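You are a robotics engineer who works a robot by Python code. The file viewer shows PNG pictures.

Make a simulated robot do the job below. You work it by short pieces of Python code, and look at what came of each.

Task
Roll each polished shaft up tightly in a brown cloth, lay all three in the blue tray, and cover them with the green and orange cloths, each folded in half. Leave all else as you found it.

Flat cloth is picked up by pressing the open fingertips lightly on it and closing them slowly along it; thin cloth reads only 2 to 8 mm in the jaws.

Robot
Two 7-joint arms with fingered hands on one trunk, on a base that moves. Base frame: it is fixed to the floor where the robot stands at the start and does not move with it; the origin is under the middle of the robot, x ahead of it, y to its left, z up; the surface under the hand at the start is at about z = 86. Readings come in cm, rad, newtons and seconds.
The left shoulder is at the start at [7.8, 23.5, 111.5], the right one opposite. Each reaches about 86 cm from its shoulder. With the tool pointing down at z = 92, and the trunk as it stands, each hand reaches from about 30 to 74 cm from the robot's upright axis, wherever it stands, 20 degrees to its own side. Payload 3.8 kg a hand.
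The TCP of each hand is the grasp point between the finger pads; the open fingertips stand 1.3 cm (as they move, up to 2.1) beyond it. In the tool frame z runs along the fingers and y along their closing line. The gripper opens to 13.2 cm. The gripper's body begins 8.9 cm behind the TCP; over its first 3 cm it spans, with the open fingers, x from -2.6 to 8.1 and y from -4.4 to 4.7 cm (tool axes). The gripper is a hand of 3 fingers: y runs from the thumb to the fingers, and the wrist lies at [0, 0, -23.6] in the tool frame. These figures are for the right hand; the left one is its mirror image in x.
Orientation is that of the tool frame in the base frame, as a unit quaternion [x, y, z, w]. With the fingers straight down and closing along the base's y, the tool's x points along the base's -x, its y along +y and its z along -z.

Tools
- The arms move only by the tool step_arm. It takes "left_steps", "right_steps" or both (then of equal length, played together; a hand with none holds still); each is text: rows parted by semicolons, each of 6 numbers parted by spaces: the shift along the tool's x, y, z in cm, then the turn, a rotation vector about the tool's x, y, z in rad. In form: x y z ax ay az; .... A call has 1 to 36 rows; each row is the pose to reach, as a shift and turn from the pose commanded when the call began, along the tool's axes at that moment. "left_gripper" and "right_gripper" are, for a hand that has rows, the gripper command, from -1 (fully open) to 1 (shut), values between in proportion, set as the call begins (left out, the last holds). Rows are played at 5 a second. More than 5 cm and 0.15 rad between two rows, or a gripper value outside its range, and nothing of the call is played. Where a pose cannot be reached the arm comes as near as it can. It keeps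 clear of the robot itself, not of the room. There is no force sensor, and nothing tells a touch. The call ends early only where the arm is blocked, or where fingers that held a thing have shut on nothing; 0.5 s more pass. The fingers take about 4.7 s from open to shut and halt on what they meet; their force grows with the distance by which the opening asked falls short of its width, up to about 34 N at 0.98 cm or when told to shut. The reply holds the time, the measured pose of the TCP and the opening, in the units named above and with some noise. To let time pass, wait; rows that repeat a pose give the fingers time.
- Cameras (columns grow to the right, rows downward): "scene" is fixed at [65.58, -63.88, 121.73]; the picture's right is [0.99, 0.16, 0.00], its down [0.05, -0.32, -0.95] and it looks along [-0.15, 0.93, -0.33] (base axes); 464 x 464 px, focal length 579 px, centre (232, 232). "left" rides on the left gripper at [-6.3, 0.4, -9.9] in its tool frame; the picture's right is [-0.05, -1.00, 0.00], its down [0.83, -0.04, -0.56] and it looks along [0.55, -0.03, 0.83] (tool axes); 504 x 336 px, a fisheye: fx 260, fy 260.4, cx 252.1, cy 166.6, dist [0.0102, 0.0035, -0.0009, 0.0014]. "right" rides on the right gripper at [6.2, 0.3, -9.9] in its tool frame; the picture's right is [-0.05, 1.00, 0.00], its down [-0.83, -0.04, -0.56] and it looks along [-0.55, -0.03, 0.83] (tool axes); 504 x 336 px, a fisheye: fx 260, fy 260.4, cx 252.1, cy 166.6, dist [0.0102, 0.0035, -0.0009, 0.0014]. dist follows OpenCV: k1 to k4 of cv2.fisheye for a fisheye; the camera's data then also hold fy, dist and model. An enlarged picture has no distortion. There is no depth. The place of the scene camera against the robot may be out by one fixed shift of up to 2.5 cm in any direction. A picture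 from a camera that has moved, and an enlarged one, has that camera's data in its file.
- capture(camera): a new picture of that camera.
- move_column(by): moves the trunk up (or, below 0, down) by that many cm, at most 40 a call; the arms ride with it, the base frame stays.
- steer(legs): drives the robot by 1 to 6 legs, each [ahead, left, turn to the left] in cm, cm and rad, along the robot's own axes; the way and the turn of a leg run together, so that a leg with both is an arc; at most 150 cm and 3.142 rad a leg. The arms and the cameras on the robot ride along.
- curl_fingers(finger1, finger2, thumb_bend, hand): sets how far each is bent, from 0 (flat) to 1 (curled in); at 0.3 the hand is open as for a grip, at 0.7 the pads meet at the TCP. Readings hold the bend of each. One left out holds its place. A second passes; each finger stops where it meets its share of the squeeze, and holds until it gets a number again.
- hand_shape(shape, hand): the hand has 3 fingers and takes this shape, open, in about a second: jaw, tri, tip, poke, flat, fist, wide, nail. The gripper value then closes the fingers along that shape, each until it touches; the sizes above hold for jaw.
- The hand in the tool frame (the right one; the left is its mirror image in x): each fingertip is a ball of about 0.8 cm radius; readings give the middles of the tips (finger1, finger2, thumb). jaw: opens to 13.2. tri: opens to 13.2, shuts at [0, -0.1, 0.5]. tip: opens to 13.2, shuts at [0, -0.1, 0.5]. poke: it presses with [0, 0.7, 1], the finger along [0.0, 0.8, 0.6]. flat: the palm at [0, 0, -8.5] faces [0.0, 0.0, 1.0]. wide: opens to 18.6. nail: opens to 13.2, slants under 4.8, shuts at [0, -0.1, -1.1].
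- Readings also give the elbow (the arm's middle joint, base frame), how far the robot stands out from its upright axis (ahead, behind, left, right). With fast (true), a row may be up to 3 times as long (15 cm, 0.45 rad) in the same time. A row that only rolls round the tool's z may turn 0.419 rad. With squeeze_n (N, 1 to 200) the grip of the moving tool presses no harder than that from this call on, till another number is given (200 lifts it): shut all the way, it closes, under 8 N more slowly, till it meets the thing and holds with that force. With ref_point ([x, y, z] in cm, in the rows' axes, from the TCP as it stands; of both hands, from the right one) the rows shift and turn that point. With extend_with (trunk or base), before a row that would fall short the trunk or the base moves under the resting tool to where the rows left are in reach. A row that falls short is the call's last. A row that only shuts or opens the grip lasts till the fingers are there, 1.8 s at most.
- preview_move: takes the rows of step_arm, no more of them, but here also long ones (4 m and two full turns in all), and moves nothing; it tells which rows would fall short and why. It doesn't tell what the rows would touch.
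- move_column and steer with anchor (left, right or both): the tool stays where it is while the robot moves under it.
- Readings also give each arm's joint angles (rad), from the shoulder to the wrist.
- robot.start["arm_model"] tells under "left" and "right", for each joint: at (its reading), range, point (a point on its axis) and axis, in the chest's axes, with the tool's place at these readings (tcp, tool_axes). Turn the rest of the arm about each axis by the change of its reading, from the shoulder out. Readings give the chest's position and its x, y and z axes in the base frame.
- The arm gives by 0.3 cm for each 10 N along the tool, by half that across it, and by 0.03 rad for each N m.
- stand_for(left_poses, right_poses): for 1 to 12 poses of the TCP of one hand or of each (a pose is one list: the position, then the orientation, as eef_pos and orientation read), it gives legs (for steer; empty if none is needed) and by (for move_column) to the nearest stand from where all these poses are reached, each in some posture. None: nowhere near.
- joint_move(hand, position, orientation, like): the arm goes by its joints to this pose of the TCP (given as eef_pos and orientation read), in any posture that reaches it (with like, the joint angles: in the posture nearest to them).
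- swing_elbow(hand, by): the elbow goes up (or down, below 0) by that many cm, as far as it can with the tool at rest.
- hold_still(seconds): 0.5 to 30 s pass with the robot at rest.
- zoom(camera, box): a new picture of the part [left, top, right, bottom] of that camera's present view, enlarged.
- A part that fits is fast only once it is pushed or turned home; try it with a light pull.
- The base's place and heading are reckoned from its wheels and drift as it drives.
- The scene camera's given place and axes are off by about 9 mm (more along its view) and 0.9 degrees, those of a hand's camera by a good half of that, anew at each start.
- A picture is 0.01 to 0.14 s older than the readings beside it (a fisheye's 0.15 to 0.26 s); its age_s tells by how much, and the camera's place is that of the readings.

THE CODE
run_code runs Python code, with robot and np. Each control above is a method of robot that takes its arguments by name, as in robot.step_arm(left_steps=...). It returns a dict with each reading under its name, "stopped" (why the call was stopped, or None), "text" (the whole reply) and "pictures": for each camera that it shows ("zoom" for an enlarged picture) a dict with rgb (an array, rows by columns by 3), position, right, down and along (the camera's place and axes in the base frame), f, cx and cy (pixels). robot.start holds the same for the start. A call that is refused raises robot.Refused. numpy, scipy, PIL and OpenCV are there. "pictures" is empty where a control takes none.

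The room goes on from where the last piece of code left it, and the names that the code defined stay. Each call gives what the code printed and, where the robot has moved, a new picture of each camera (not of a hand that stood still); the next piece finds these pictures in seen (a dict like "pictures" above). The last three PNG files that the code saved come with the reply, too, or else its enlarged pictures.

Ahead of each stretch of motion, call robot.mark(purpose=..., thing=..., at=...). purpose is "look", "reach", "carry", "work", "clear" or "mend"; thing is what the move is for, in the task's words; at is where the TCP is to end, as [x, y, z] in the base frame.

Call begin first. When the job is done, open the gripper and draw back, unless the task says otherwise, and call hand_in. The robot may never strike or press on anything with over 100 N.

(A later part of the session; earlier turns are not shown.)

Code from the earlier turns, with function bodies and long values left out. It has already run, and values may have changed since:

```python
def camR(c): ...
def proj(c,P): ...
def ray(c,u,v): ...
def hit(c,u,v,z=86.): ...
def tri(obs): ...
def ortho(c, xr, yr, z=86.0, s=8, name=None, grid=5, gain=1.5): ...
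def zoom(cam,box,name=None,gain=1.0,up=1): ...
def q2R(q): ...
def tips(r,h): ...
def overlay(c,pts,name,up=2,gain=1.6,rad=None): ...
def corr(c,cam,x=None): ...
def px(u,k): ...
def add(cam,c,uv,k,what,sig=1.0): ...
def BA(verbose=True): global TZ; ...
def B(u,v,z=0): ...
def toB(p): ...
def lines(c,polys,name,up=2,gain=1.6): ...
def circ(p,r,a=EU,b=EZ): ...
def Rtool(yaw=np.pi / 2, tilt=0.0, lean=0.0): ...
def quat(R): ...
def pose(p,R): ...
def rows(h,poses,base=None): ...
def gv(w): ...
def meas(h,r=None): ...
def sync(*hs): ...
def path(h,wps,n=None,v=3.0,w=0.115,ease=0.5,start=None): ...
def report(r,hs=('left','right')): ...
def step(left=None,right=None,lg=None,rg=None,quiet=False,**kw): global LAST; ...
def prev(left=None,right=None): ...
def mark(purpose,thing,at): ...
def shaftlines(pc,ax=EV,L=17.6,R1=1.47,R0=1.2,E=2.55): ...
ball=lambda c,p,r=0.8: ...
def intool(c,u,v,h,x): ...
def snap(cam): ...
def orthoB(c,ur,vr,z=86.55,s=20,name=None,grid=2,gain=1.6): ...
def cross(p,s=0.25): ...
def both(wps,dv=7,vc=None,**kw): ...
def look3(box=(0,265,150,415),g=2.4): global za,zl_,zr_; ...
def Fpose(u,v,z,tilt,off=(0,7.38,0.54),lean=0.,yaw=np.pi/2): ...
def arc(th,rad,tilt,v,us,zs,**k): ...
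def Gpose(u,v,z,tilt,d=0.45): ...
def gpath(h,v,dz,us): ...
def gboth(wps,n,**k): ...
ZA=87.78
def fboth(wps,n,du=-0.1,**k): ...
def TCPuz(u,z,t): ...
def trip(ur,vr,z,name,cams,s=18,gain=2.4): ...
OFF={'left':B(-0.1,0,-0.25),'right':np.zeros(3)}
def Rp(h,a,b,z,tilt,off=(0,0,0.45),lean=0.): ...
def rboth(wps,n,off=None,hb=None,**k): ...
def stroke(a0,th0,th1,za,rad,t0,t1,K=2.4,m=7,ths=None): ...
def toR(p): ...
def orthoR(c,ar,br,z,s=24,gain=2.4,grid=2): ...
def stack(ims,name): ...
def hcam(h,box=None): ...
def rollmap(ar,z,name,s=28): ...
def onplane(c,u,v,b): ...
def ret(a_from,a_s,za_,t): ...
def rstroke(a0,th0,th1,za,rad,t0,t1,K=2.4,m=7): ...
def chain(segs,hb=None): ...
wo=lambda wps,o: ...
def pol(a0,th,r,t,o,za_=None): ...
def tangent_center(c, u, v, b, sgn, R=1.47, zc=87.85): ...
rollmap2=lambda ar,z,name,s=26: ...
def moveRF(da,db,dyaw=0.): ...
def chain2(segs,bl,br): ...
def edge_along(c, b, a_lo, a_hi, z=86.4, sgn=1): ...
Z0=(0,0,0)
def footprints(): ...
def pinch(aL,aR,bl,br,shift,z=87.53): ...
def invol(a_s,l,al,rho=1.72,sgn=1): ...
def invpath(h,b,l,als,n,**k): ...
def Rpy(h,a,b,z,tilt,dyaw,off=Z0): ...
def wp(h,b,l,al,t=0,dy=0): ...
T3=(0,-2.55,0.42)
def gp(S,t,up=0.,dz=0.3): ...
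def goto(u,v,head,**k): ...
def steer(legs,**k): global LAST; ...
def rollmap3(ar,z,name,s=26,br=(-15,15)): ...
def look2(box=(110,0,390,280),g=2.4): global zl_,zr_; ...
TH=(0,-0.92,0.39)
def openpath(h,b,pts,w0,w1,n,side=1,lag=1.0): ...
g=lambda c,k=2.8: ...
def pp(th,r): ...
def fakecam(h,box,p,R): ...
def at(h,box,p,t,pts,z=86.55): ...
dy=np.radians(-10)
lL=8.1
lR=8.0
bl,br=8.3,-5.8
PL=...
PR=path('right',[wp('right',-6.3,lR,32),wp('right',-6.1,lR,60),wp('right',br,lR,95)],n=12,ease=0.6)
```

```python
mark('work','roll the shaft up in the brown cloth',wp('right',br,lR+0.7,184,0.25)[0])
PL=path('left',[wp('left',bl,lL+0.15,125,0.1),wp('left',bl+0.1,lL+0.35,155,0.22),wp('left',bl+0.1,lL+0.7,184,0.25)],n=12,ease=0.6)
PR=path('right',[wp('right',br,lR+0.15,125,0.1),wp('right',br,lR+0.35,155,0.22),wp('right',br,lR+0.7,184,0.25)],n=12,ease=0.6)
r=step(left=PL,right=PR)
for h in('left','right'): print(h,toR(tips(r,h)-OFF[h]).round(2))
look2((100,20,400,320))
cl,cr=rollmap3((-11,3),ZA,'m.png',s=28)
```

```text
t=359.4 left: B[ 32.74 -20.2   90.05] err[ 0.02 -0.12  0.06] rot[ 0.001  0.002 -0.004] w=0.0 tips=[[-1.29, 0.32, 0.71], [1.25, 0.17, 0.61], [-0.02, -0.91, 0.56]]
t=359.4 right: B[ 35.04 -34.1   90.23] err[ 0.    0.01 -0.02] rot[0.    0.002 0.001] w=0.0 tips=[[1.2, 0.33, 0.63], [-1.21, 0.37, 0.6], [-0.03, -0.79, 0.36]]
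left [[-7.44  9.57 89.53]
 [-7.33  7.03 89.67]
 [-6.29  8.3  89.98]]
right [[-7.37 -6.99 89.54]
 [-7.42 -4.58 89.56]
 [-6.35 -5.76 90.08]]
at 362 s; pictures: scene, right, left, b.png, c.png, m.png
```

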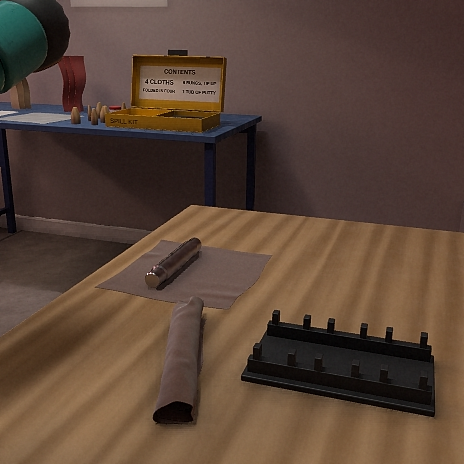

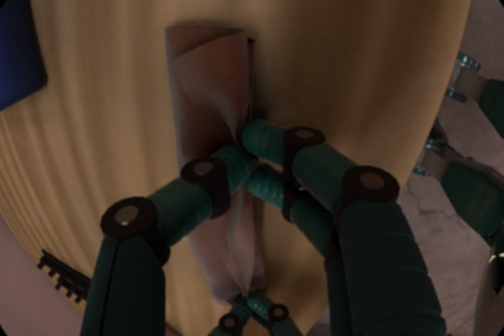

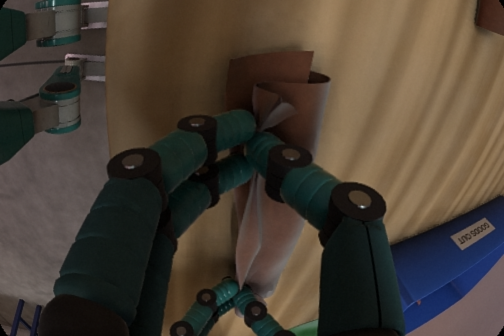

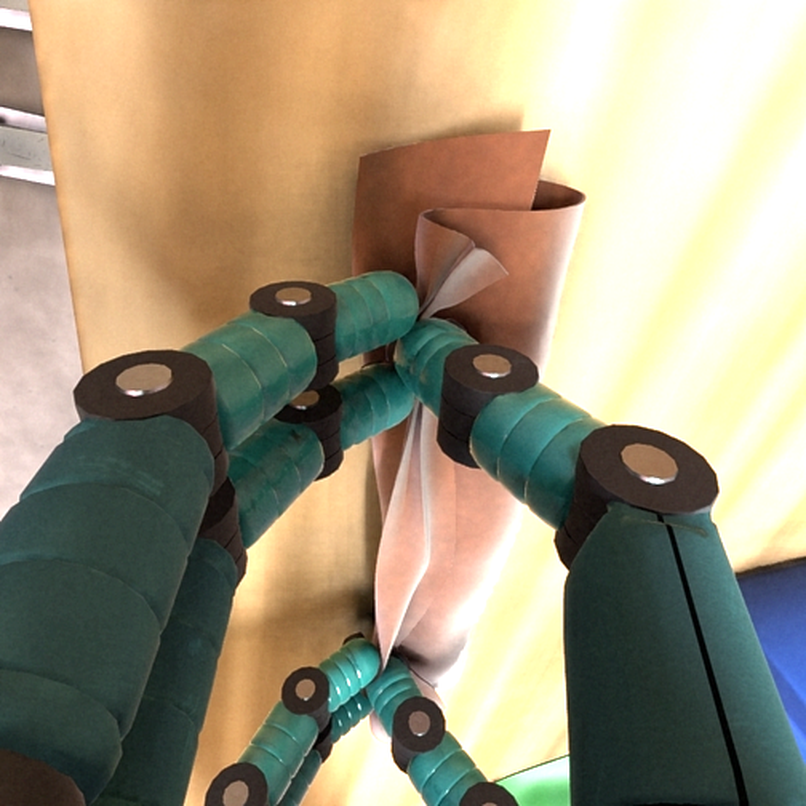

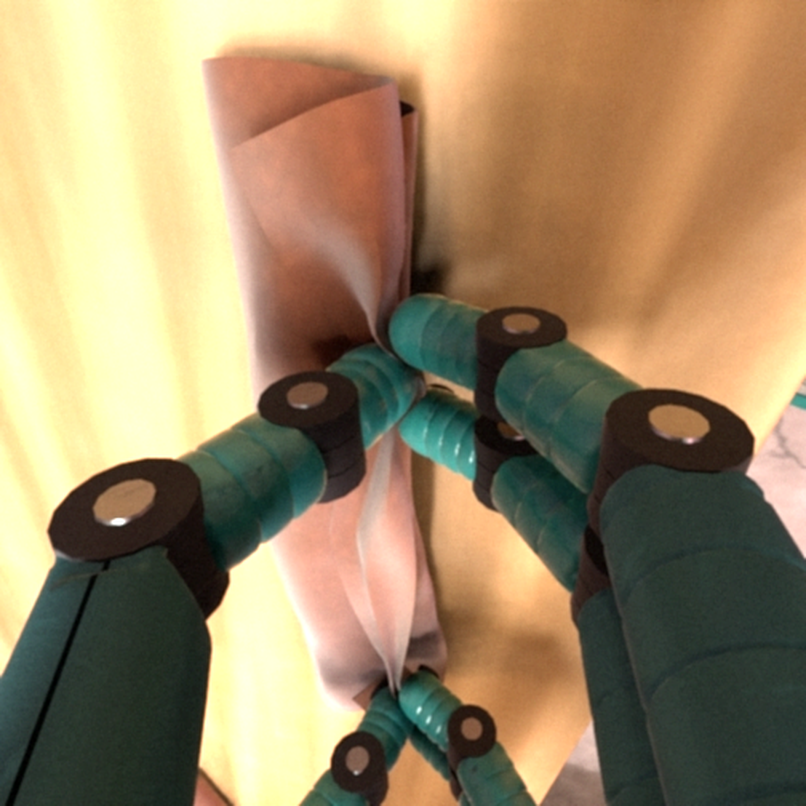

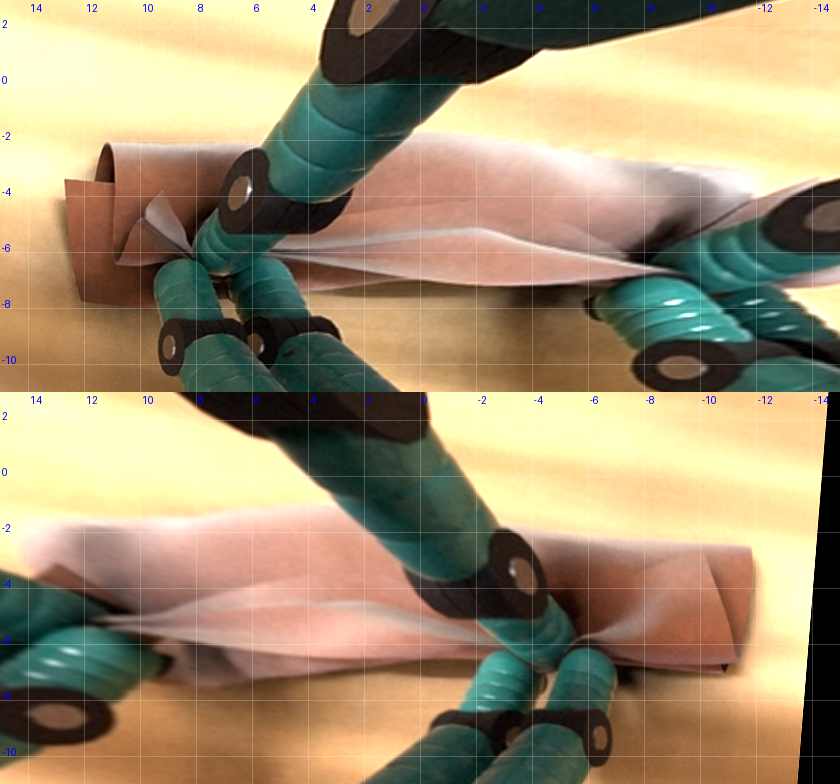

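```python
PL=path('left',[Rp('left',-8.1,bl+0.1,89.9,0.22,TH)],n=5,ease=0.8); PR=path('right',[Rp('right',-8.1,br,89.9,0.22,TH)],n=5,ease=0.8)
r=step(left=PL,right=PR,quiet=True)
cl,cr=rollmap3((-12,2),ZA,'n.png',s=24)
PL=path('left',[Rp('left',-8.9,bl,89.4,0.1,T3)],n=7,ease=0); PR=path('right',[Rp('right',-8.9,br,89.4,0.1,T3)],n=7,ease=0)
PL+=path('left',[Rp('left',-9.8,bl,88.7,0.03,T3),Rp('left',-11.2,bl,88.2,0,T3)],n=5,ease=0.4,start=PL[-1])
PR+=path('right',[Rp('right',-9.8,br,88.7,0.03,T3),Rp('right',-11.2,br,88.2,0,T3)],n=5,ease=0.4,start=PR[-1])
mark('work','roll the shaft up in the brown cloth',PR[-1][0])
r=step(left=PL,right=PR,lg=gv(3.5),rg=gv(3.5))
zl_=zoom('left',(200,0,480,300),'b.png',2.4,1.6); zr_=zoom('right',(20,0,300,300),'c.png',2.4,1.6)
```

```text
t=371.3 left: B[ 26.32 -21.23  88.44] err[-0.04 -0.08  0.07] rot[-0.003 -0.006  0.003] w=3.52 tips=[[-1.18, 2.6, 0.57], [1.2, 2.68, 0.52], [-0.04, -2.8, 0.43]]
t=371.3 right: B[ 28.61 -35.16  88.56] err[ 0.04 -0.07 -0.06] rot[-0.    -0.003  0.003] w=3.52 tips=[[1.21, 2.61, 0.52], [-1.16, 2.64, 0.54], [-0.06, -2.68, 0.47]]
at 371 s; pictures: scene, right, left, n.png, b.png, c.png
```

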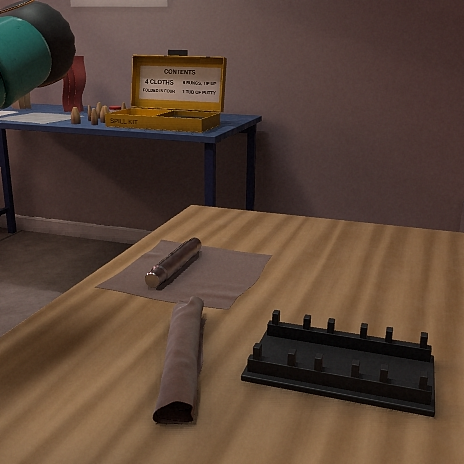

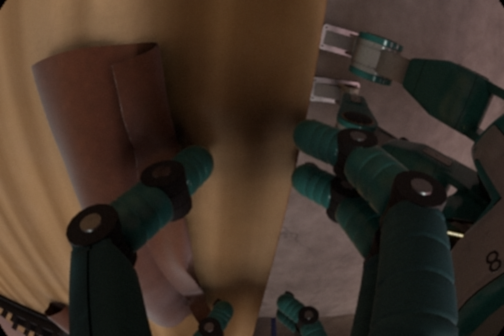

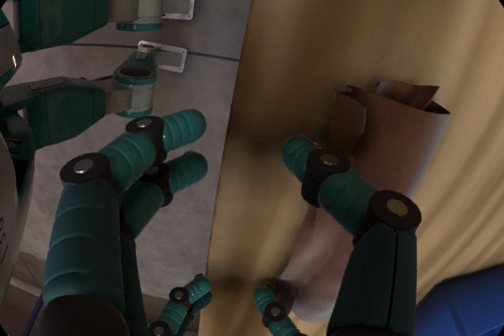

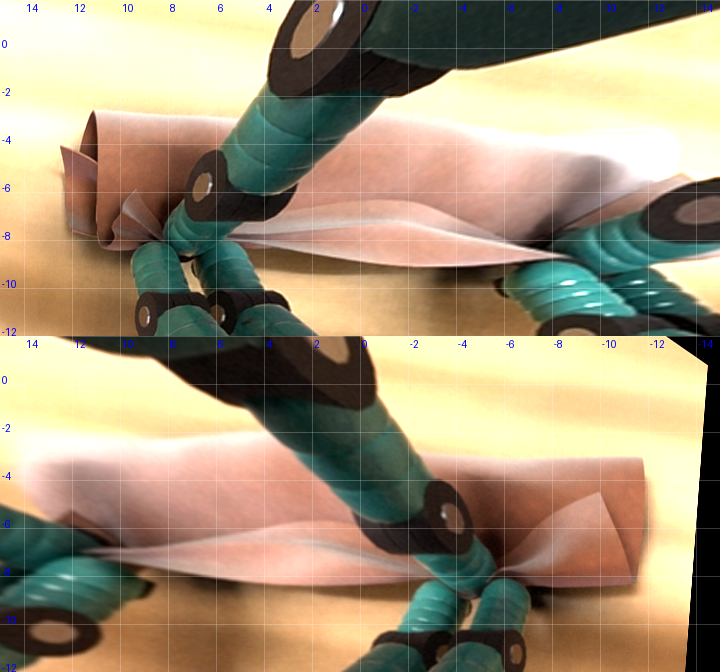

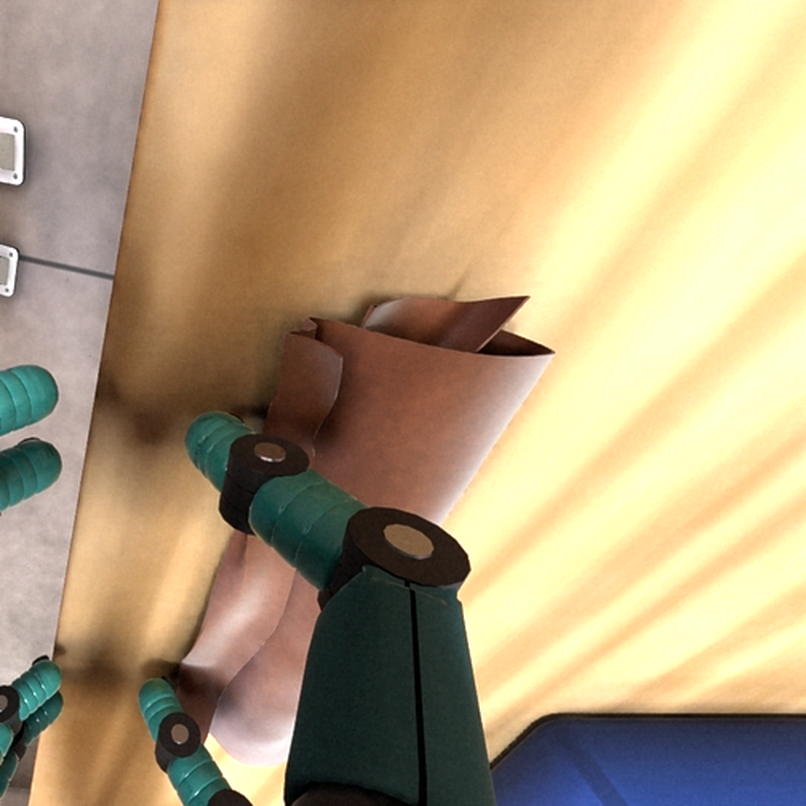

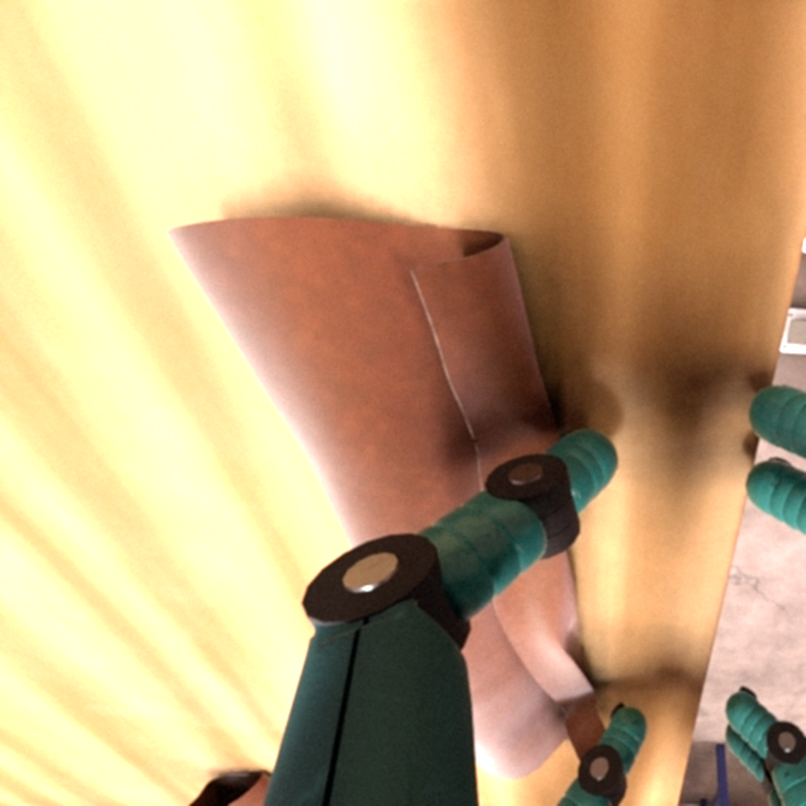

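```python
bl,br=5.8,-4.1
F8=(0,4.8,0.52)
mark('reach','rolled brown cloth',Rp('right',-7.2,br,ZA+3.4,0.28,F8)[0])
PL=path('left',[Rp('left',-14.0,8.0,91.6,0.03,Z0),Rp('left',-8.5,6.8,94.0,0.15,Z0),Rp('left',-7.2,bl,ZA+3.5,0.28,F8)],n=11)
PR=path('right',[Rp('right',-14.0,-5.6,91.6,0.03,Z0),Rp('right',-8.5,-4.8,94.0,0.15,Z0),Rp('right',-7.2,br,ZA+3.5,0.28,F8)],n=11)
r=step(left=PL,right=PR,lg=gv(8),rg=gv(8))
look2((80,0,416,336))
cl,cr=rollmap3((-12,2),ZA+0.3,'m.png',s=30)
```

```text
t=374.0 left: B[ 37.64 -22.06  92.9 ] err[ 0.   -0.09  0.04] rot[0.002 0.002 0.001] w=7.81 tips=[[-1.2, 4.71, 0.49], [1.15, 4.67, 0.53], [0.03, -4.93, 0.42]]
t=374.0 right: B[ 39.19 -31.86  93.11] err[-0.02 -0.1   0.  ] rot[-0.002 -0.002 -0.001] w=7.83 tips=[[1.26, 4.7, 0.45], [-1.24, 4.68, 0.59], [0.03, -4.89, 0.41]]
at 374 s; pictures: scene, right, left, b.png, c.png, m.png
```

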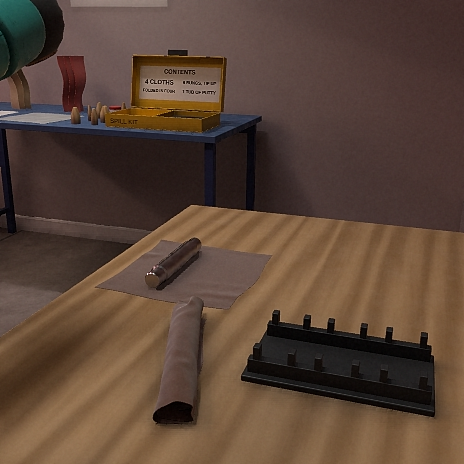

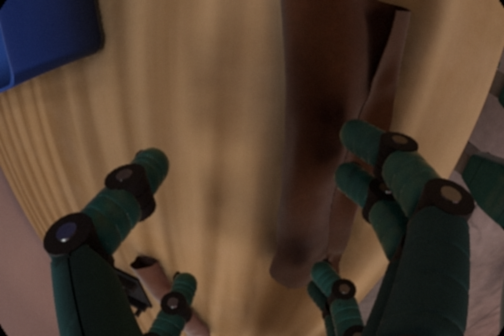

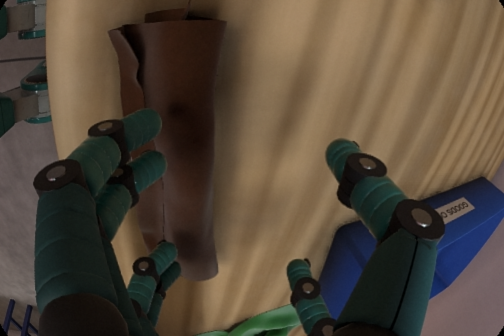

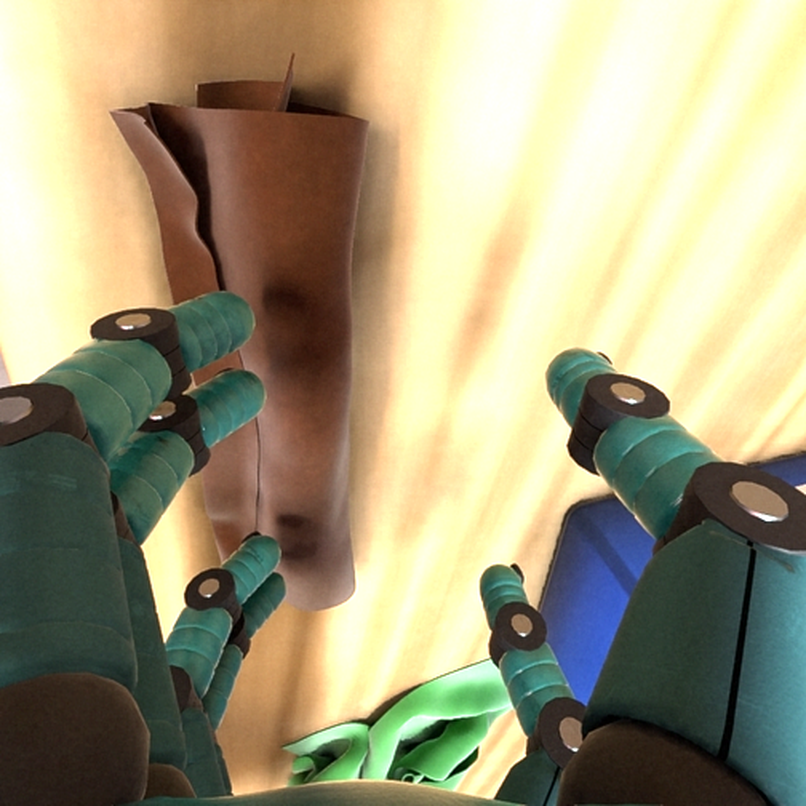

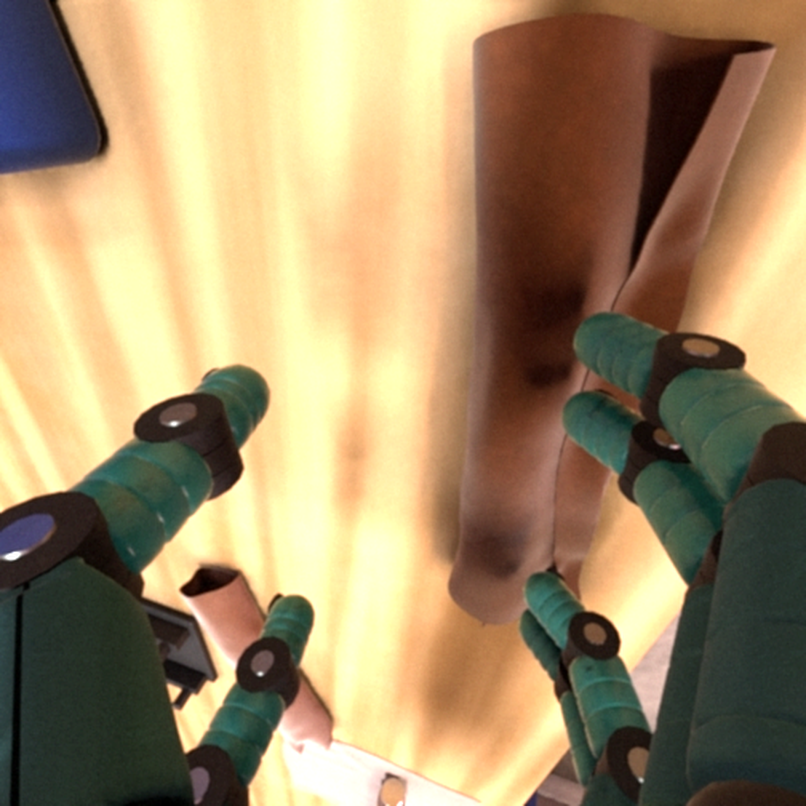

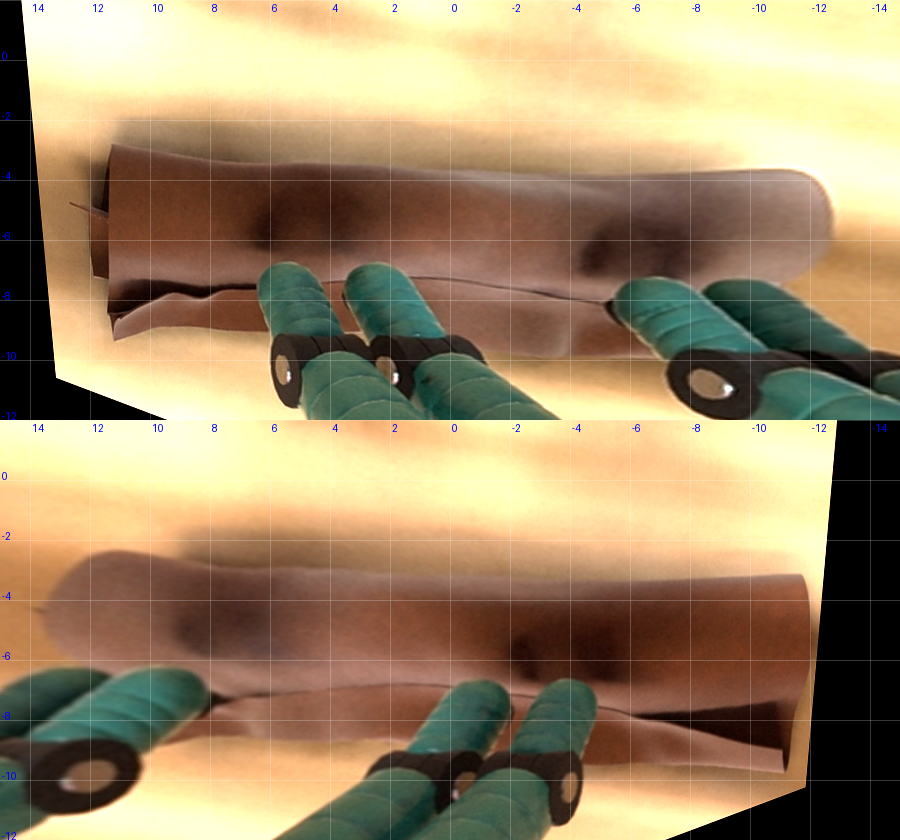

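```python
moveRF(-5.3,0.85,0.035); a_s=0.0
S=stroke(a_s,-45,24,ZA+0.05,2.25,0.28,0.33,K=2.45)
P=chain([(wo([(a_s-1.95,ZA+2.4,0.28),S[0]],F8),3,dict(ease=0.6)),(wo(S[1:],F8),10,dict(ease=0.5))])
mark('work','roll the shaft up in the brown cloth',P['right'][-1][0])
r=step(left=P['left'],right=P['right'])
look2((80,0,416,336))
cl=hcam('left',(0,0,336,336)); cr=hcam('right',(168,0,504,336))
stack([orthoR(c,(-6,8),(-15,15),ZA+0.3,s=30) for c in(cl,cr)],'m.png')
```

```text
t=376.9 left: B[ 43.05 -20.91  91.85] err[-0.01 -0.05  0.08] rot[ 0.005  0.006 -0.   ] w=7.88 tips=[[-1.2, 4.71, 0.49], [1.15, 4.67, 0.53], [0.03, -4.93, 0.42]]
t=376.9 right: B[ 45.   -30.62  92.05] err[ 0.01 -0.03  0.03] rot[-0.002  0.002 -0.003] w=7.88 tips=[[1.2, 4.8, 0.51], [-1.24, 4.68, 0.59], [0.03, -4.89, 0.41]]
at 377 s; pictures: scene, right, left, b.png, c.png, m.png
```

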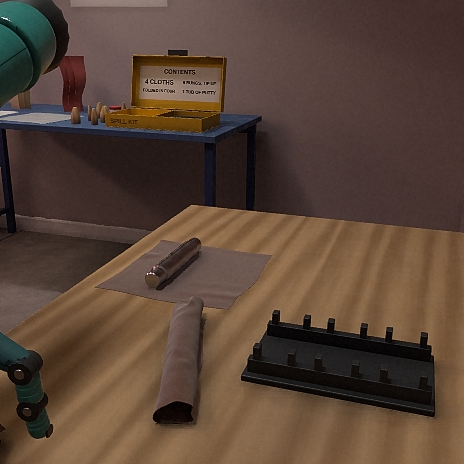

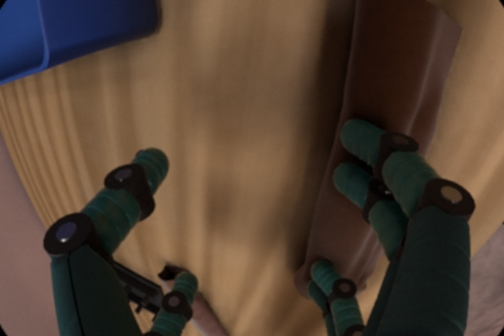

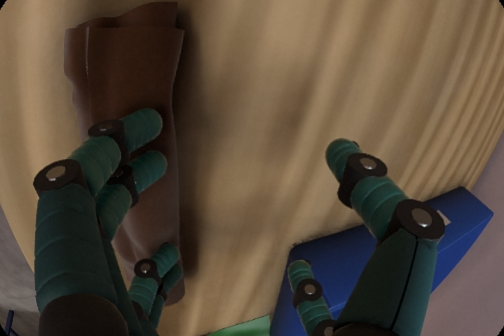

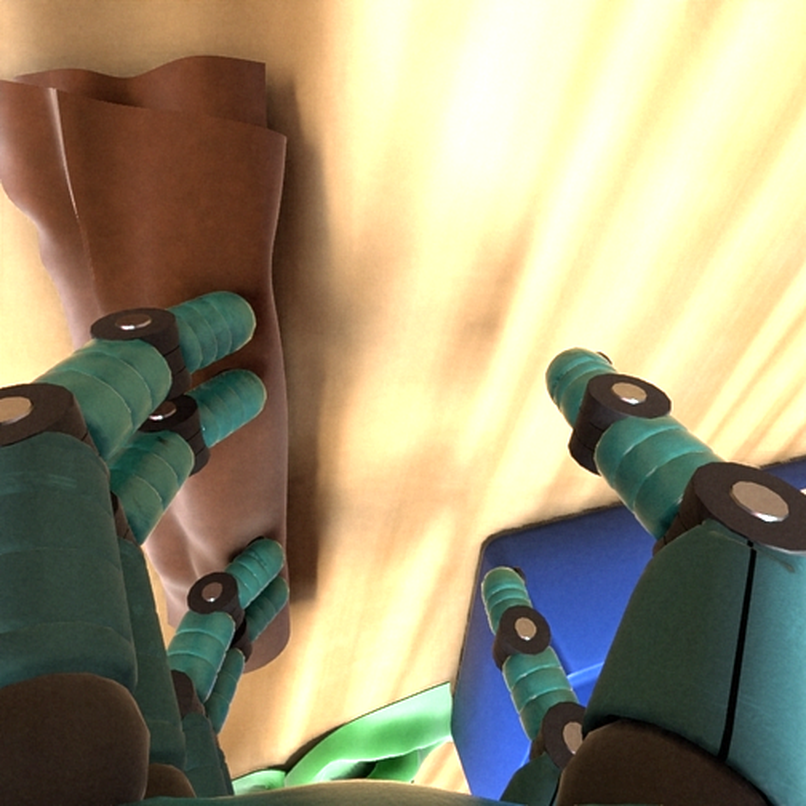

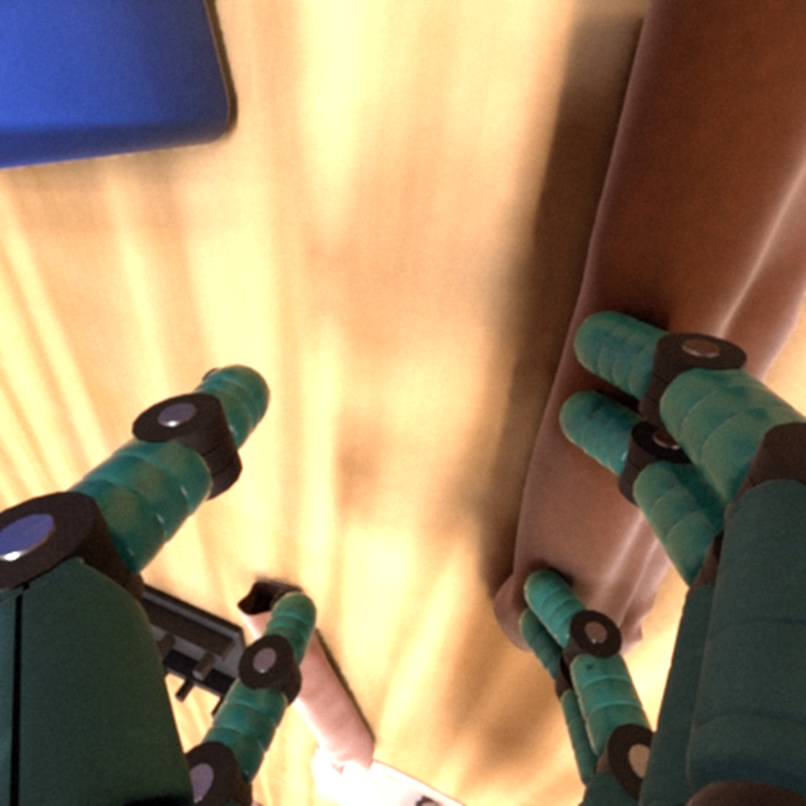

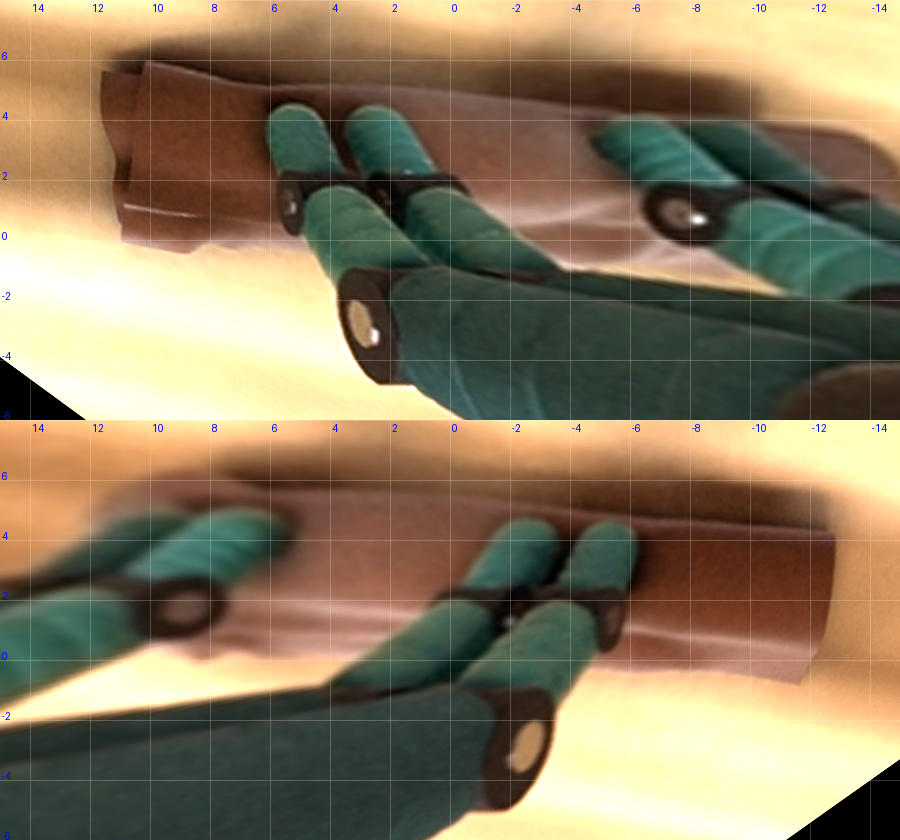

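```python
moveRF(3.1,0,0.06)
def fstroke(a_from,a_s,th0=-66,th1=26,off=F8,rad=2.22,t0=0.27,t1=0.34,n1=9,n2=12,hb=None):
    S=stroke(a_s,th0,th1,ZA+0.05,rad,t0,t1,K=2.45)
    return chain([(wo([(a_from,ZA+3.2,0.33),(a_s-0.8,ZA+3.6,0.3),(a_s-2.95,ZA+2.2,t0),(a_s-2.85,ZA+1.15,t0),S[0]],off),n1,dict(ease=0.5)),(wo(S[1:],off),n2,dict(ease=0.45))],hb)
P=fstroke(0.8,0.0)
mark('work','roll the shaft up in the brown cloth',P['right'][-1][0])
r=step(left=P['left'],right=P['right'])
def rollview(ar):
    look2((80,0,416,336))
    cl=hcam('left',(0,0,336,336)); cr=hcam('right',(168,0,504,336))
    stack([orthoR(c,ar,(-15,15),ZA+0.3,s=30) for c in(cl,cr)],'m.png')
rollview((-3,11))
```

```text
t=381.9 left: B[ 46.71 -19.68  91.85] err[ 0.   -0.06  0.09] rot[-0.004 -0.     0.002] w=8.0 tips=[[-1.16, 4.84, 0.48], [1.2, 4.8, 0.45], [0.03, -4.93, 0.42]]
t=381.9 right: B[ 49.17 -29.2   92.32] err[-0.04  0.02  0.31] rot[0.006 0.005 0.002] w=7.8 tips=[[1.25, 4.55, 0.49], [-1.18, 4.58, 0.59], [0.03, -4.89, 0.41]]
at 382 s; pictures: scene, right, left, b.png, c.png, m.png
```

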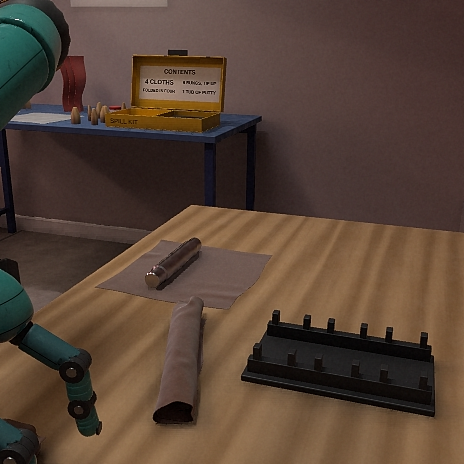

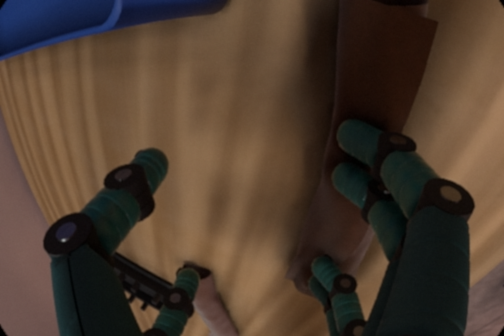

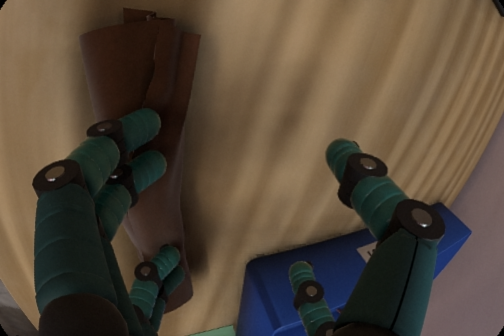

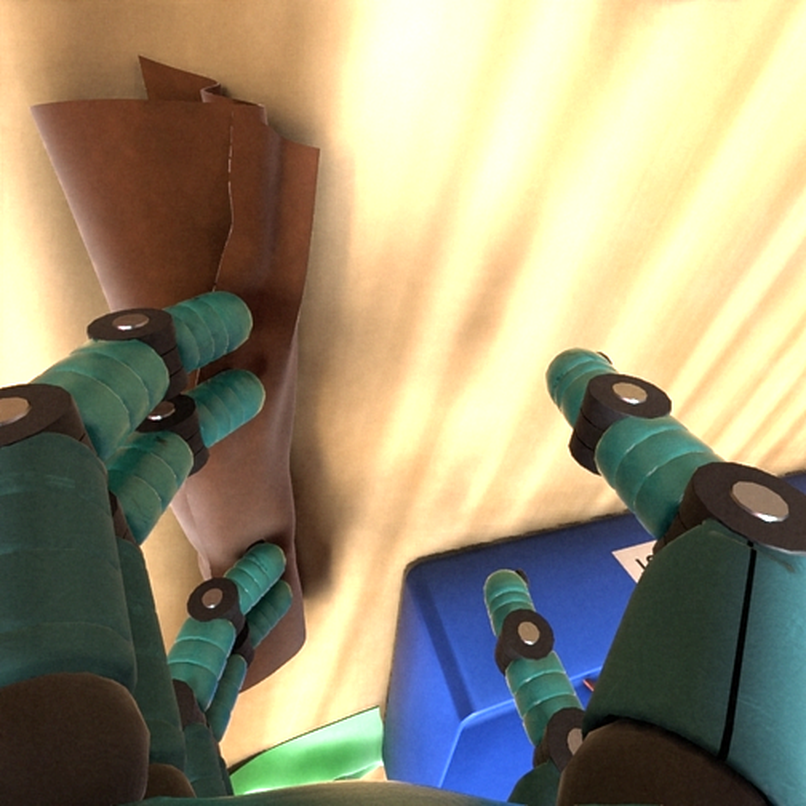

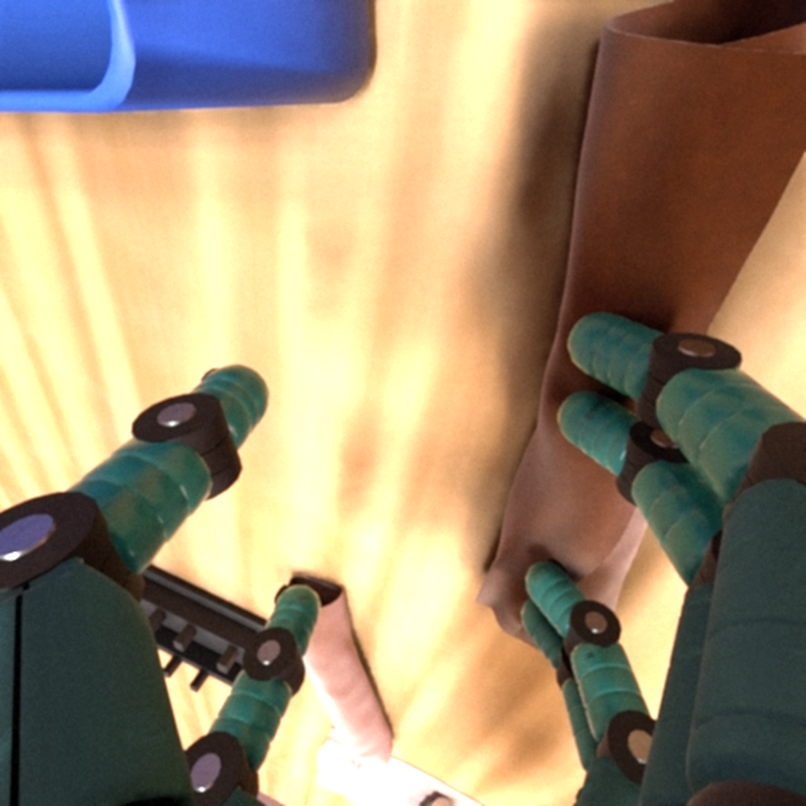

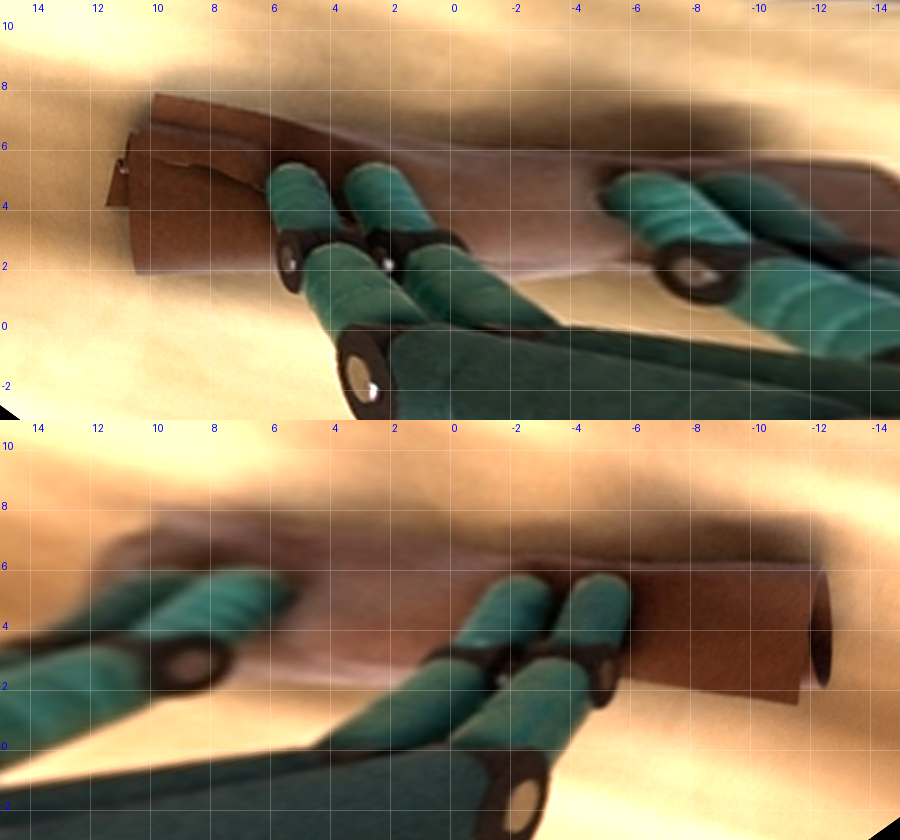

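```python
P=fstroke(5.0,4.2,th1=24)
mark('work','roll the shaft up in the brown cloth',P['right'][-1][0])
r=step(left=P['left'],right=P['right'])
rollview((1,15))
```

```text
t=386.6 left: B[ 50.63 -18.67  91.77] err[ 0.   -0.03 -0.02] rot[-0.003  0.001  0.   ] w=8.0 tips=[[-1.16, 4.84, 0.48], [1.2, 4.8, 0.45], [0.03, -4.93, 0.42]]
t=386.6 right: B[ 53.14 -28.27  92.31] err[ 0.01 -0.02  0.27] rot[0.005 0.005 0.005] w=7.81 tips=[[1.25, 4.55, 0.49], [-1.13, 4.65, 0.54], [0.03, -4.89, 0.41]]
at 390 s; pictures: scene, right, left, b.png, c.png, m.png
```

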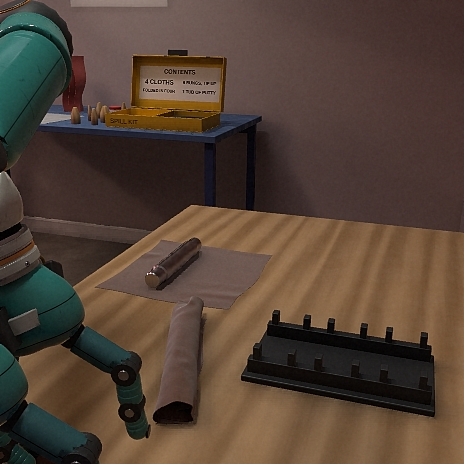

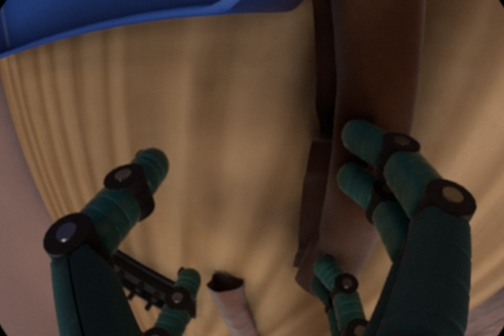

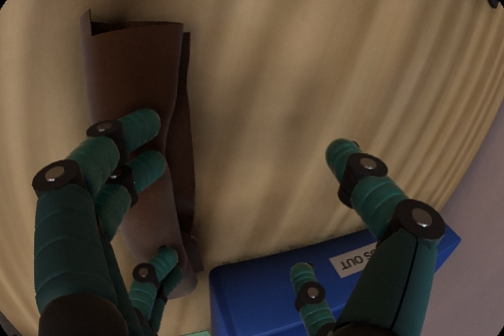

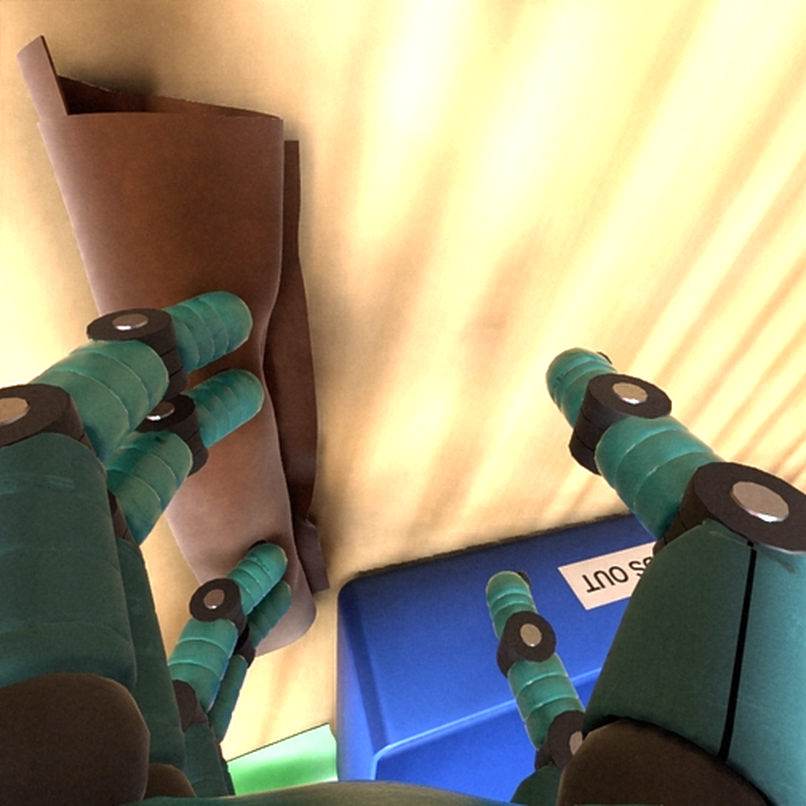

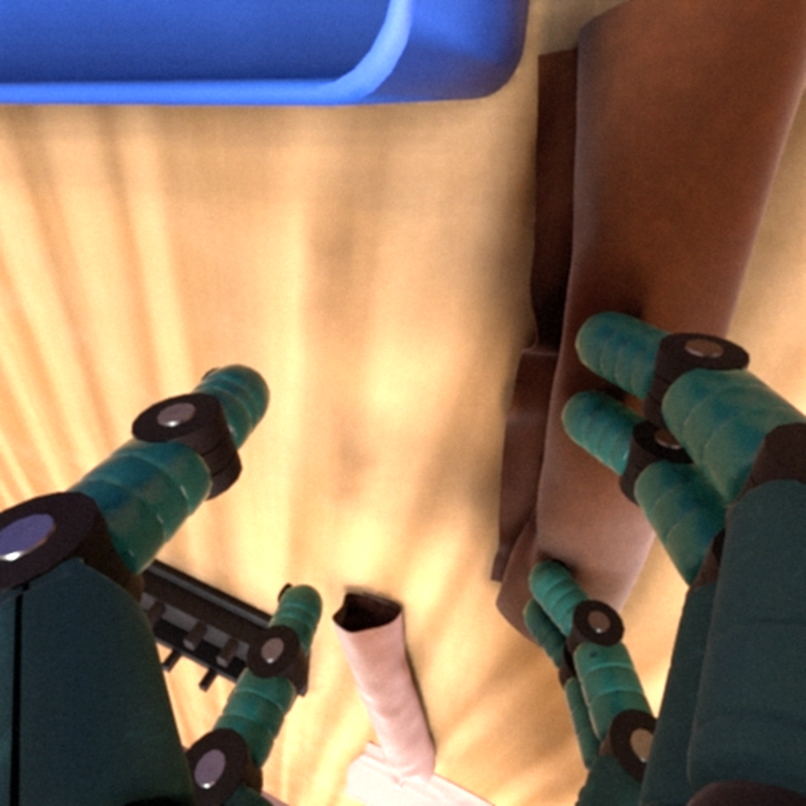

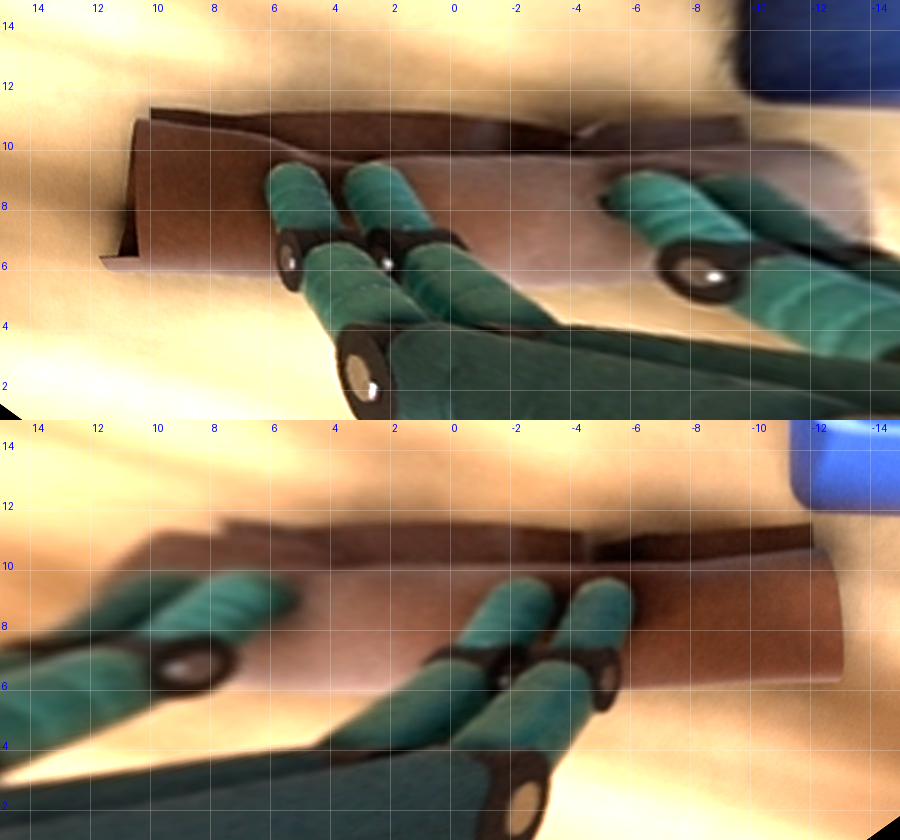

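```python
a_s=8.2
S=stroke(a_s,-42,4,ZA+0.05,2.25,0.3,0.34,K=2.45,m=5)
P=chain([(wo([(9.0,ZA+3.1,0.34),(a_s-0.6,ZA+3.4,0.32),(a_s-2.0,ZA+2.5,0.3),S[0]],F8),7,dict(ease=0.5)),(wo(S[1:],F8),7,dict(ease=0.7))])
mark('work','roll the shaft up in the brown cloth',P['right'][-1][0])
r=step(left=P['left'],right=P['right'])
mark('clear','rolled brown cloth',Rp('right',8,-6,98,0.1,Z0)[0])
P=chain([(wo([(S[-1][0],ZA+4.0,0.33)],F8),3,dict(ease=0.5))])
P['left']+=path('left',[Rp('left',8,8,97.5,0.1,Z0)],n=6,start=P['left'][-1],ease=0.7); P['right']+=path('right',[Rp('right',8,-6,97.5,0.1,Z0)],n=6,start=P['right'][-1],ease=0.7)
r=step(left=P['left'],right=P['right'])
look2((80,0,416,336))
cl,cr=rollmap3((3,17),ZA+0.3,'m.png',s=30)
```

```text
t=393.6 left: B[ 51.9  -18.4   92.02] err[-0.02 -0.08  0.09] rot[0.003 0.007 0.001] w=8.02 tips=[[-1.16, 4.84, 0.48], [1.21, 4.72, 0.59], [0.03, -4.93, 0.42]]
t=393.6 right: B[ 54.37 -27.91  92.46] err[-0.05  0.01  0.28] rot[0.004 0.003 0.002] w=7.97 tips=[[1.24, 4.78, 0.46], [-1.19, 4.83, 0.45], [0.03, -4.89, 0.41]]
t=395.9 left: B[ 44.71 -17.08  97.29] err[ 0.01 -0.1   0.04] rot[-0.003 -0.003  0.002] w=8.0 tips=[[-1.16, 4.84, 0.48], [1.19, 4.85, 0.48], [0.03, -4.93, 0.42]]
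t=395.9 right: B[ 48.16 -30.58  97.54] err[-0.03 -0.02  0.04] rot[ 0.    -0.003 -0.   ] w=8.02 tips=[[1.24, 4.78, 0.46], [-1.19, 4.77, 0.55], [0.03, -4.89, 0.41]]
at 396 s; pictures: scene, right, left, b.png, c.png, m.png
```

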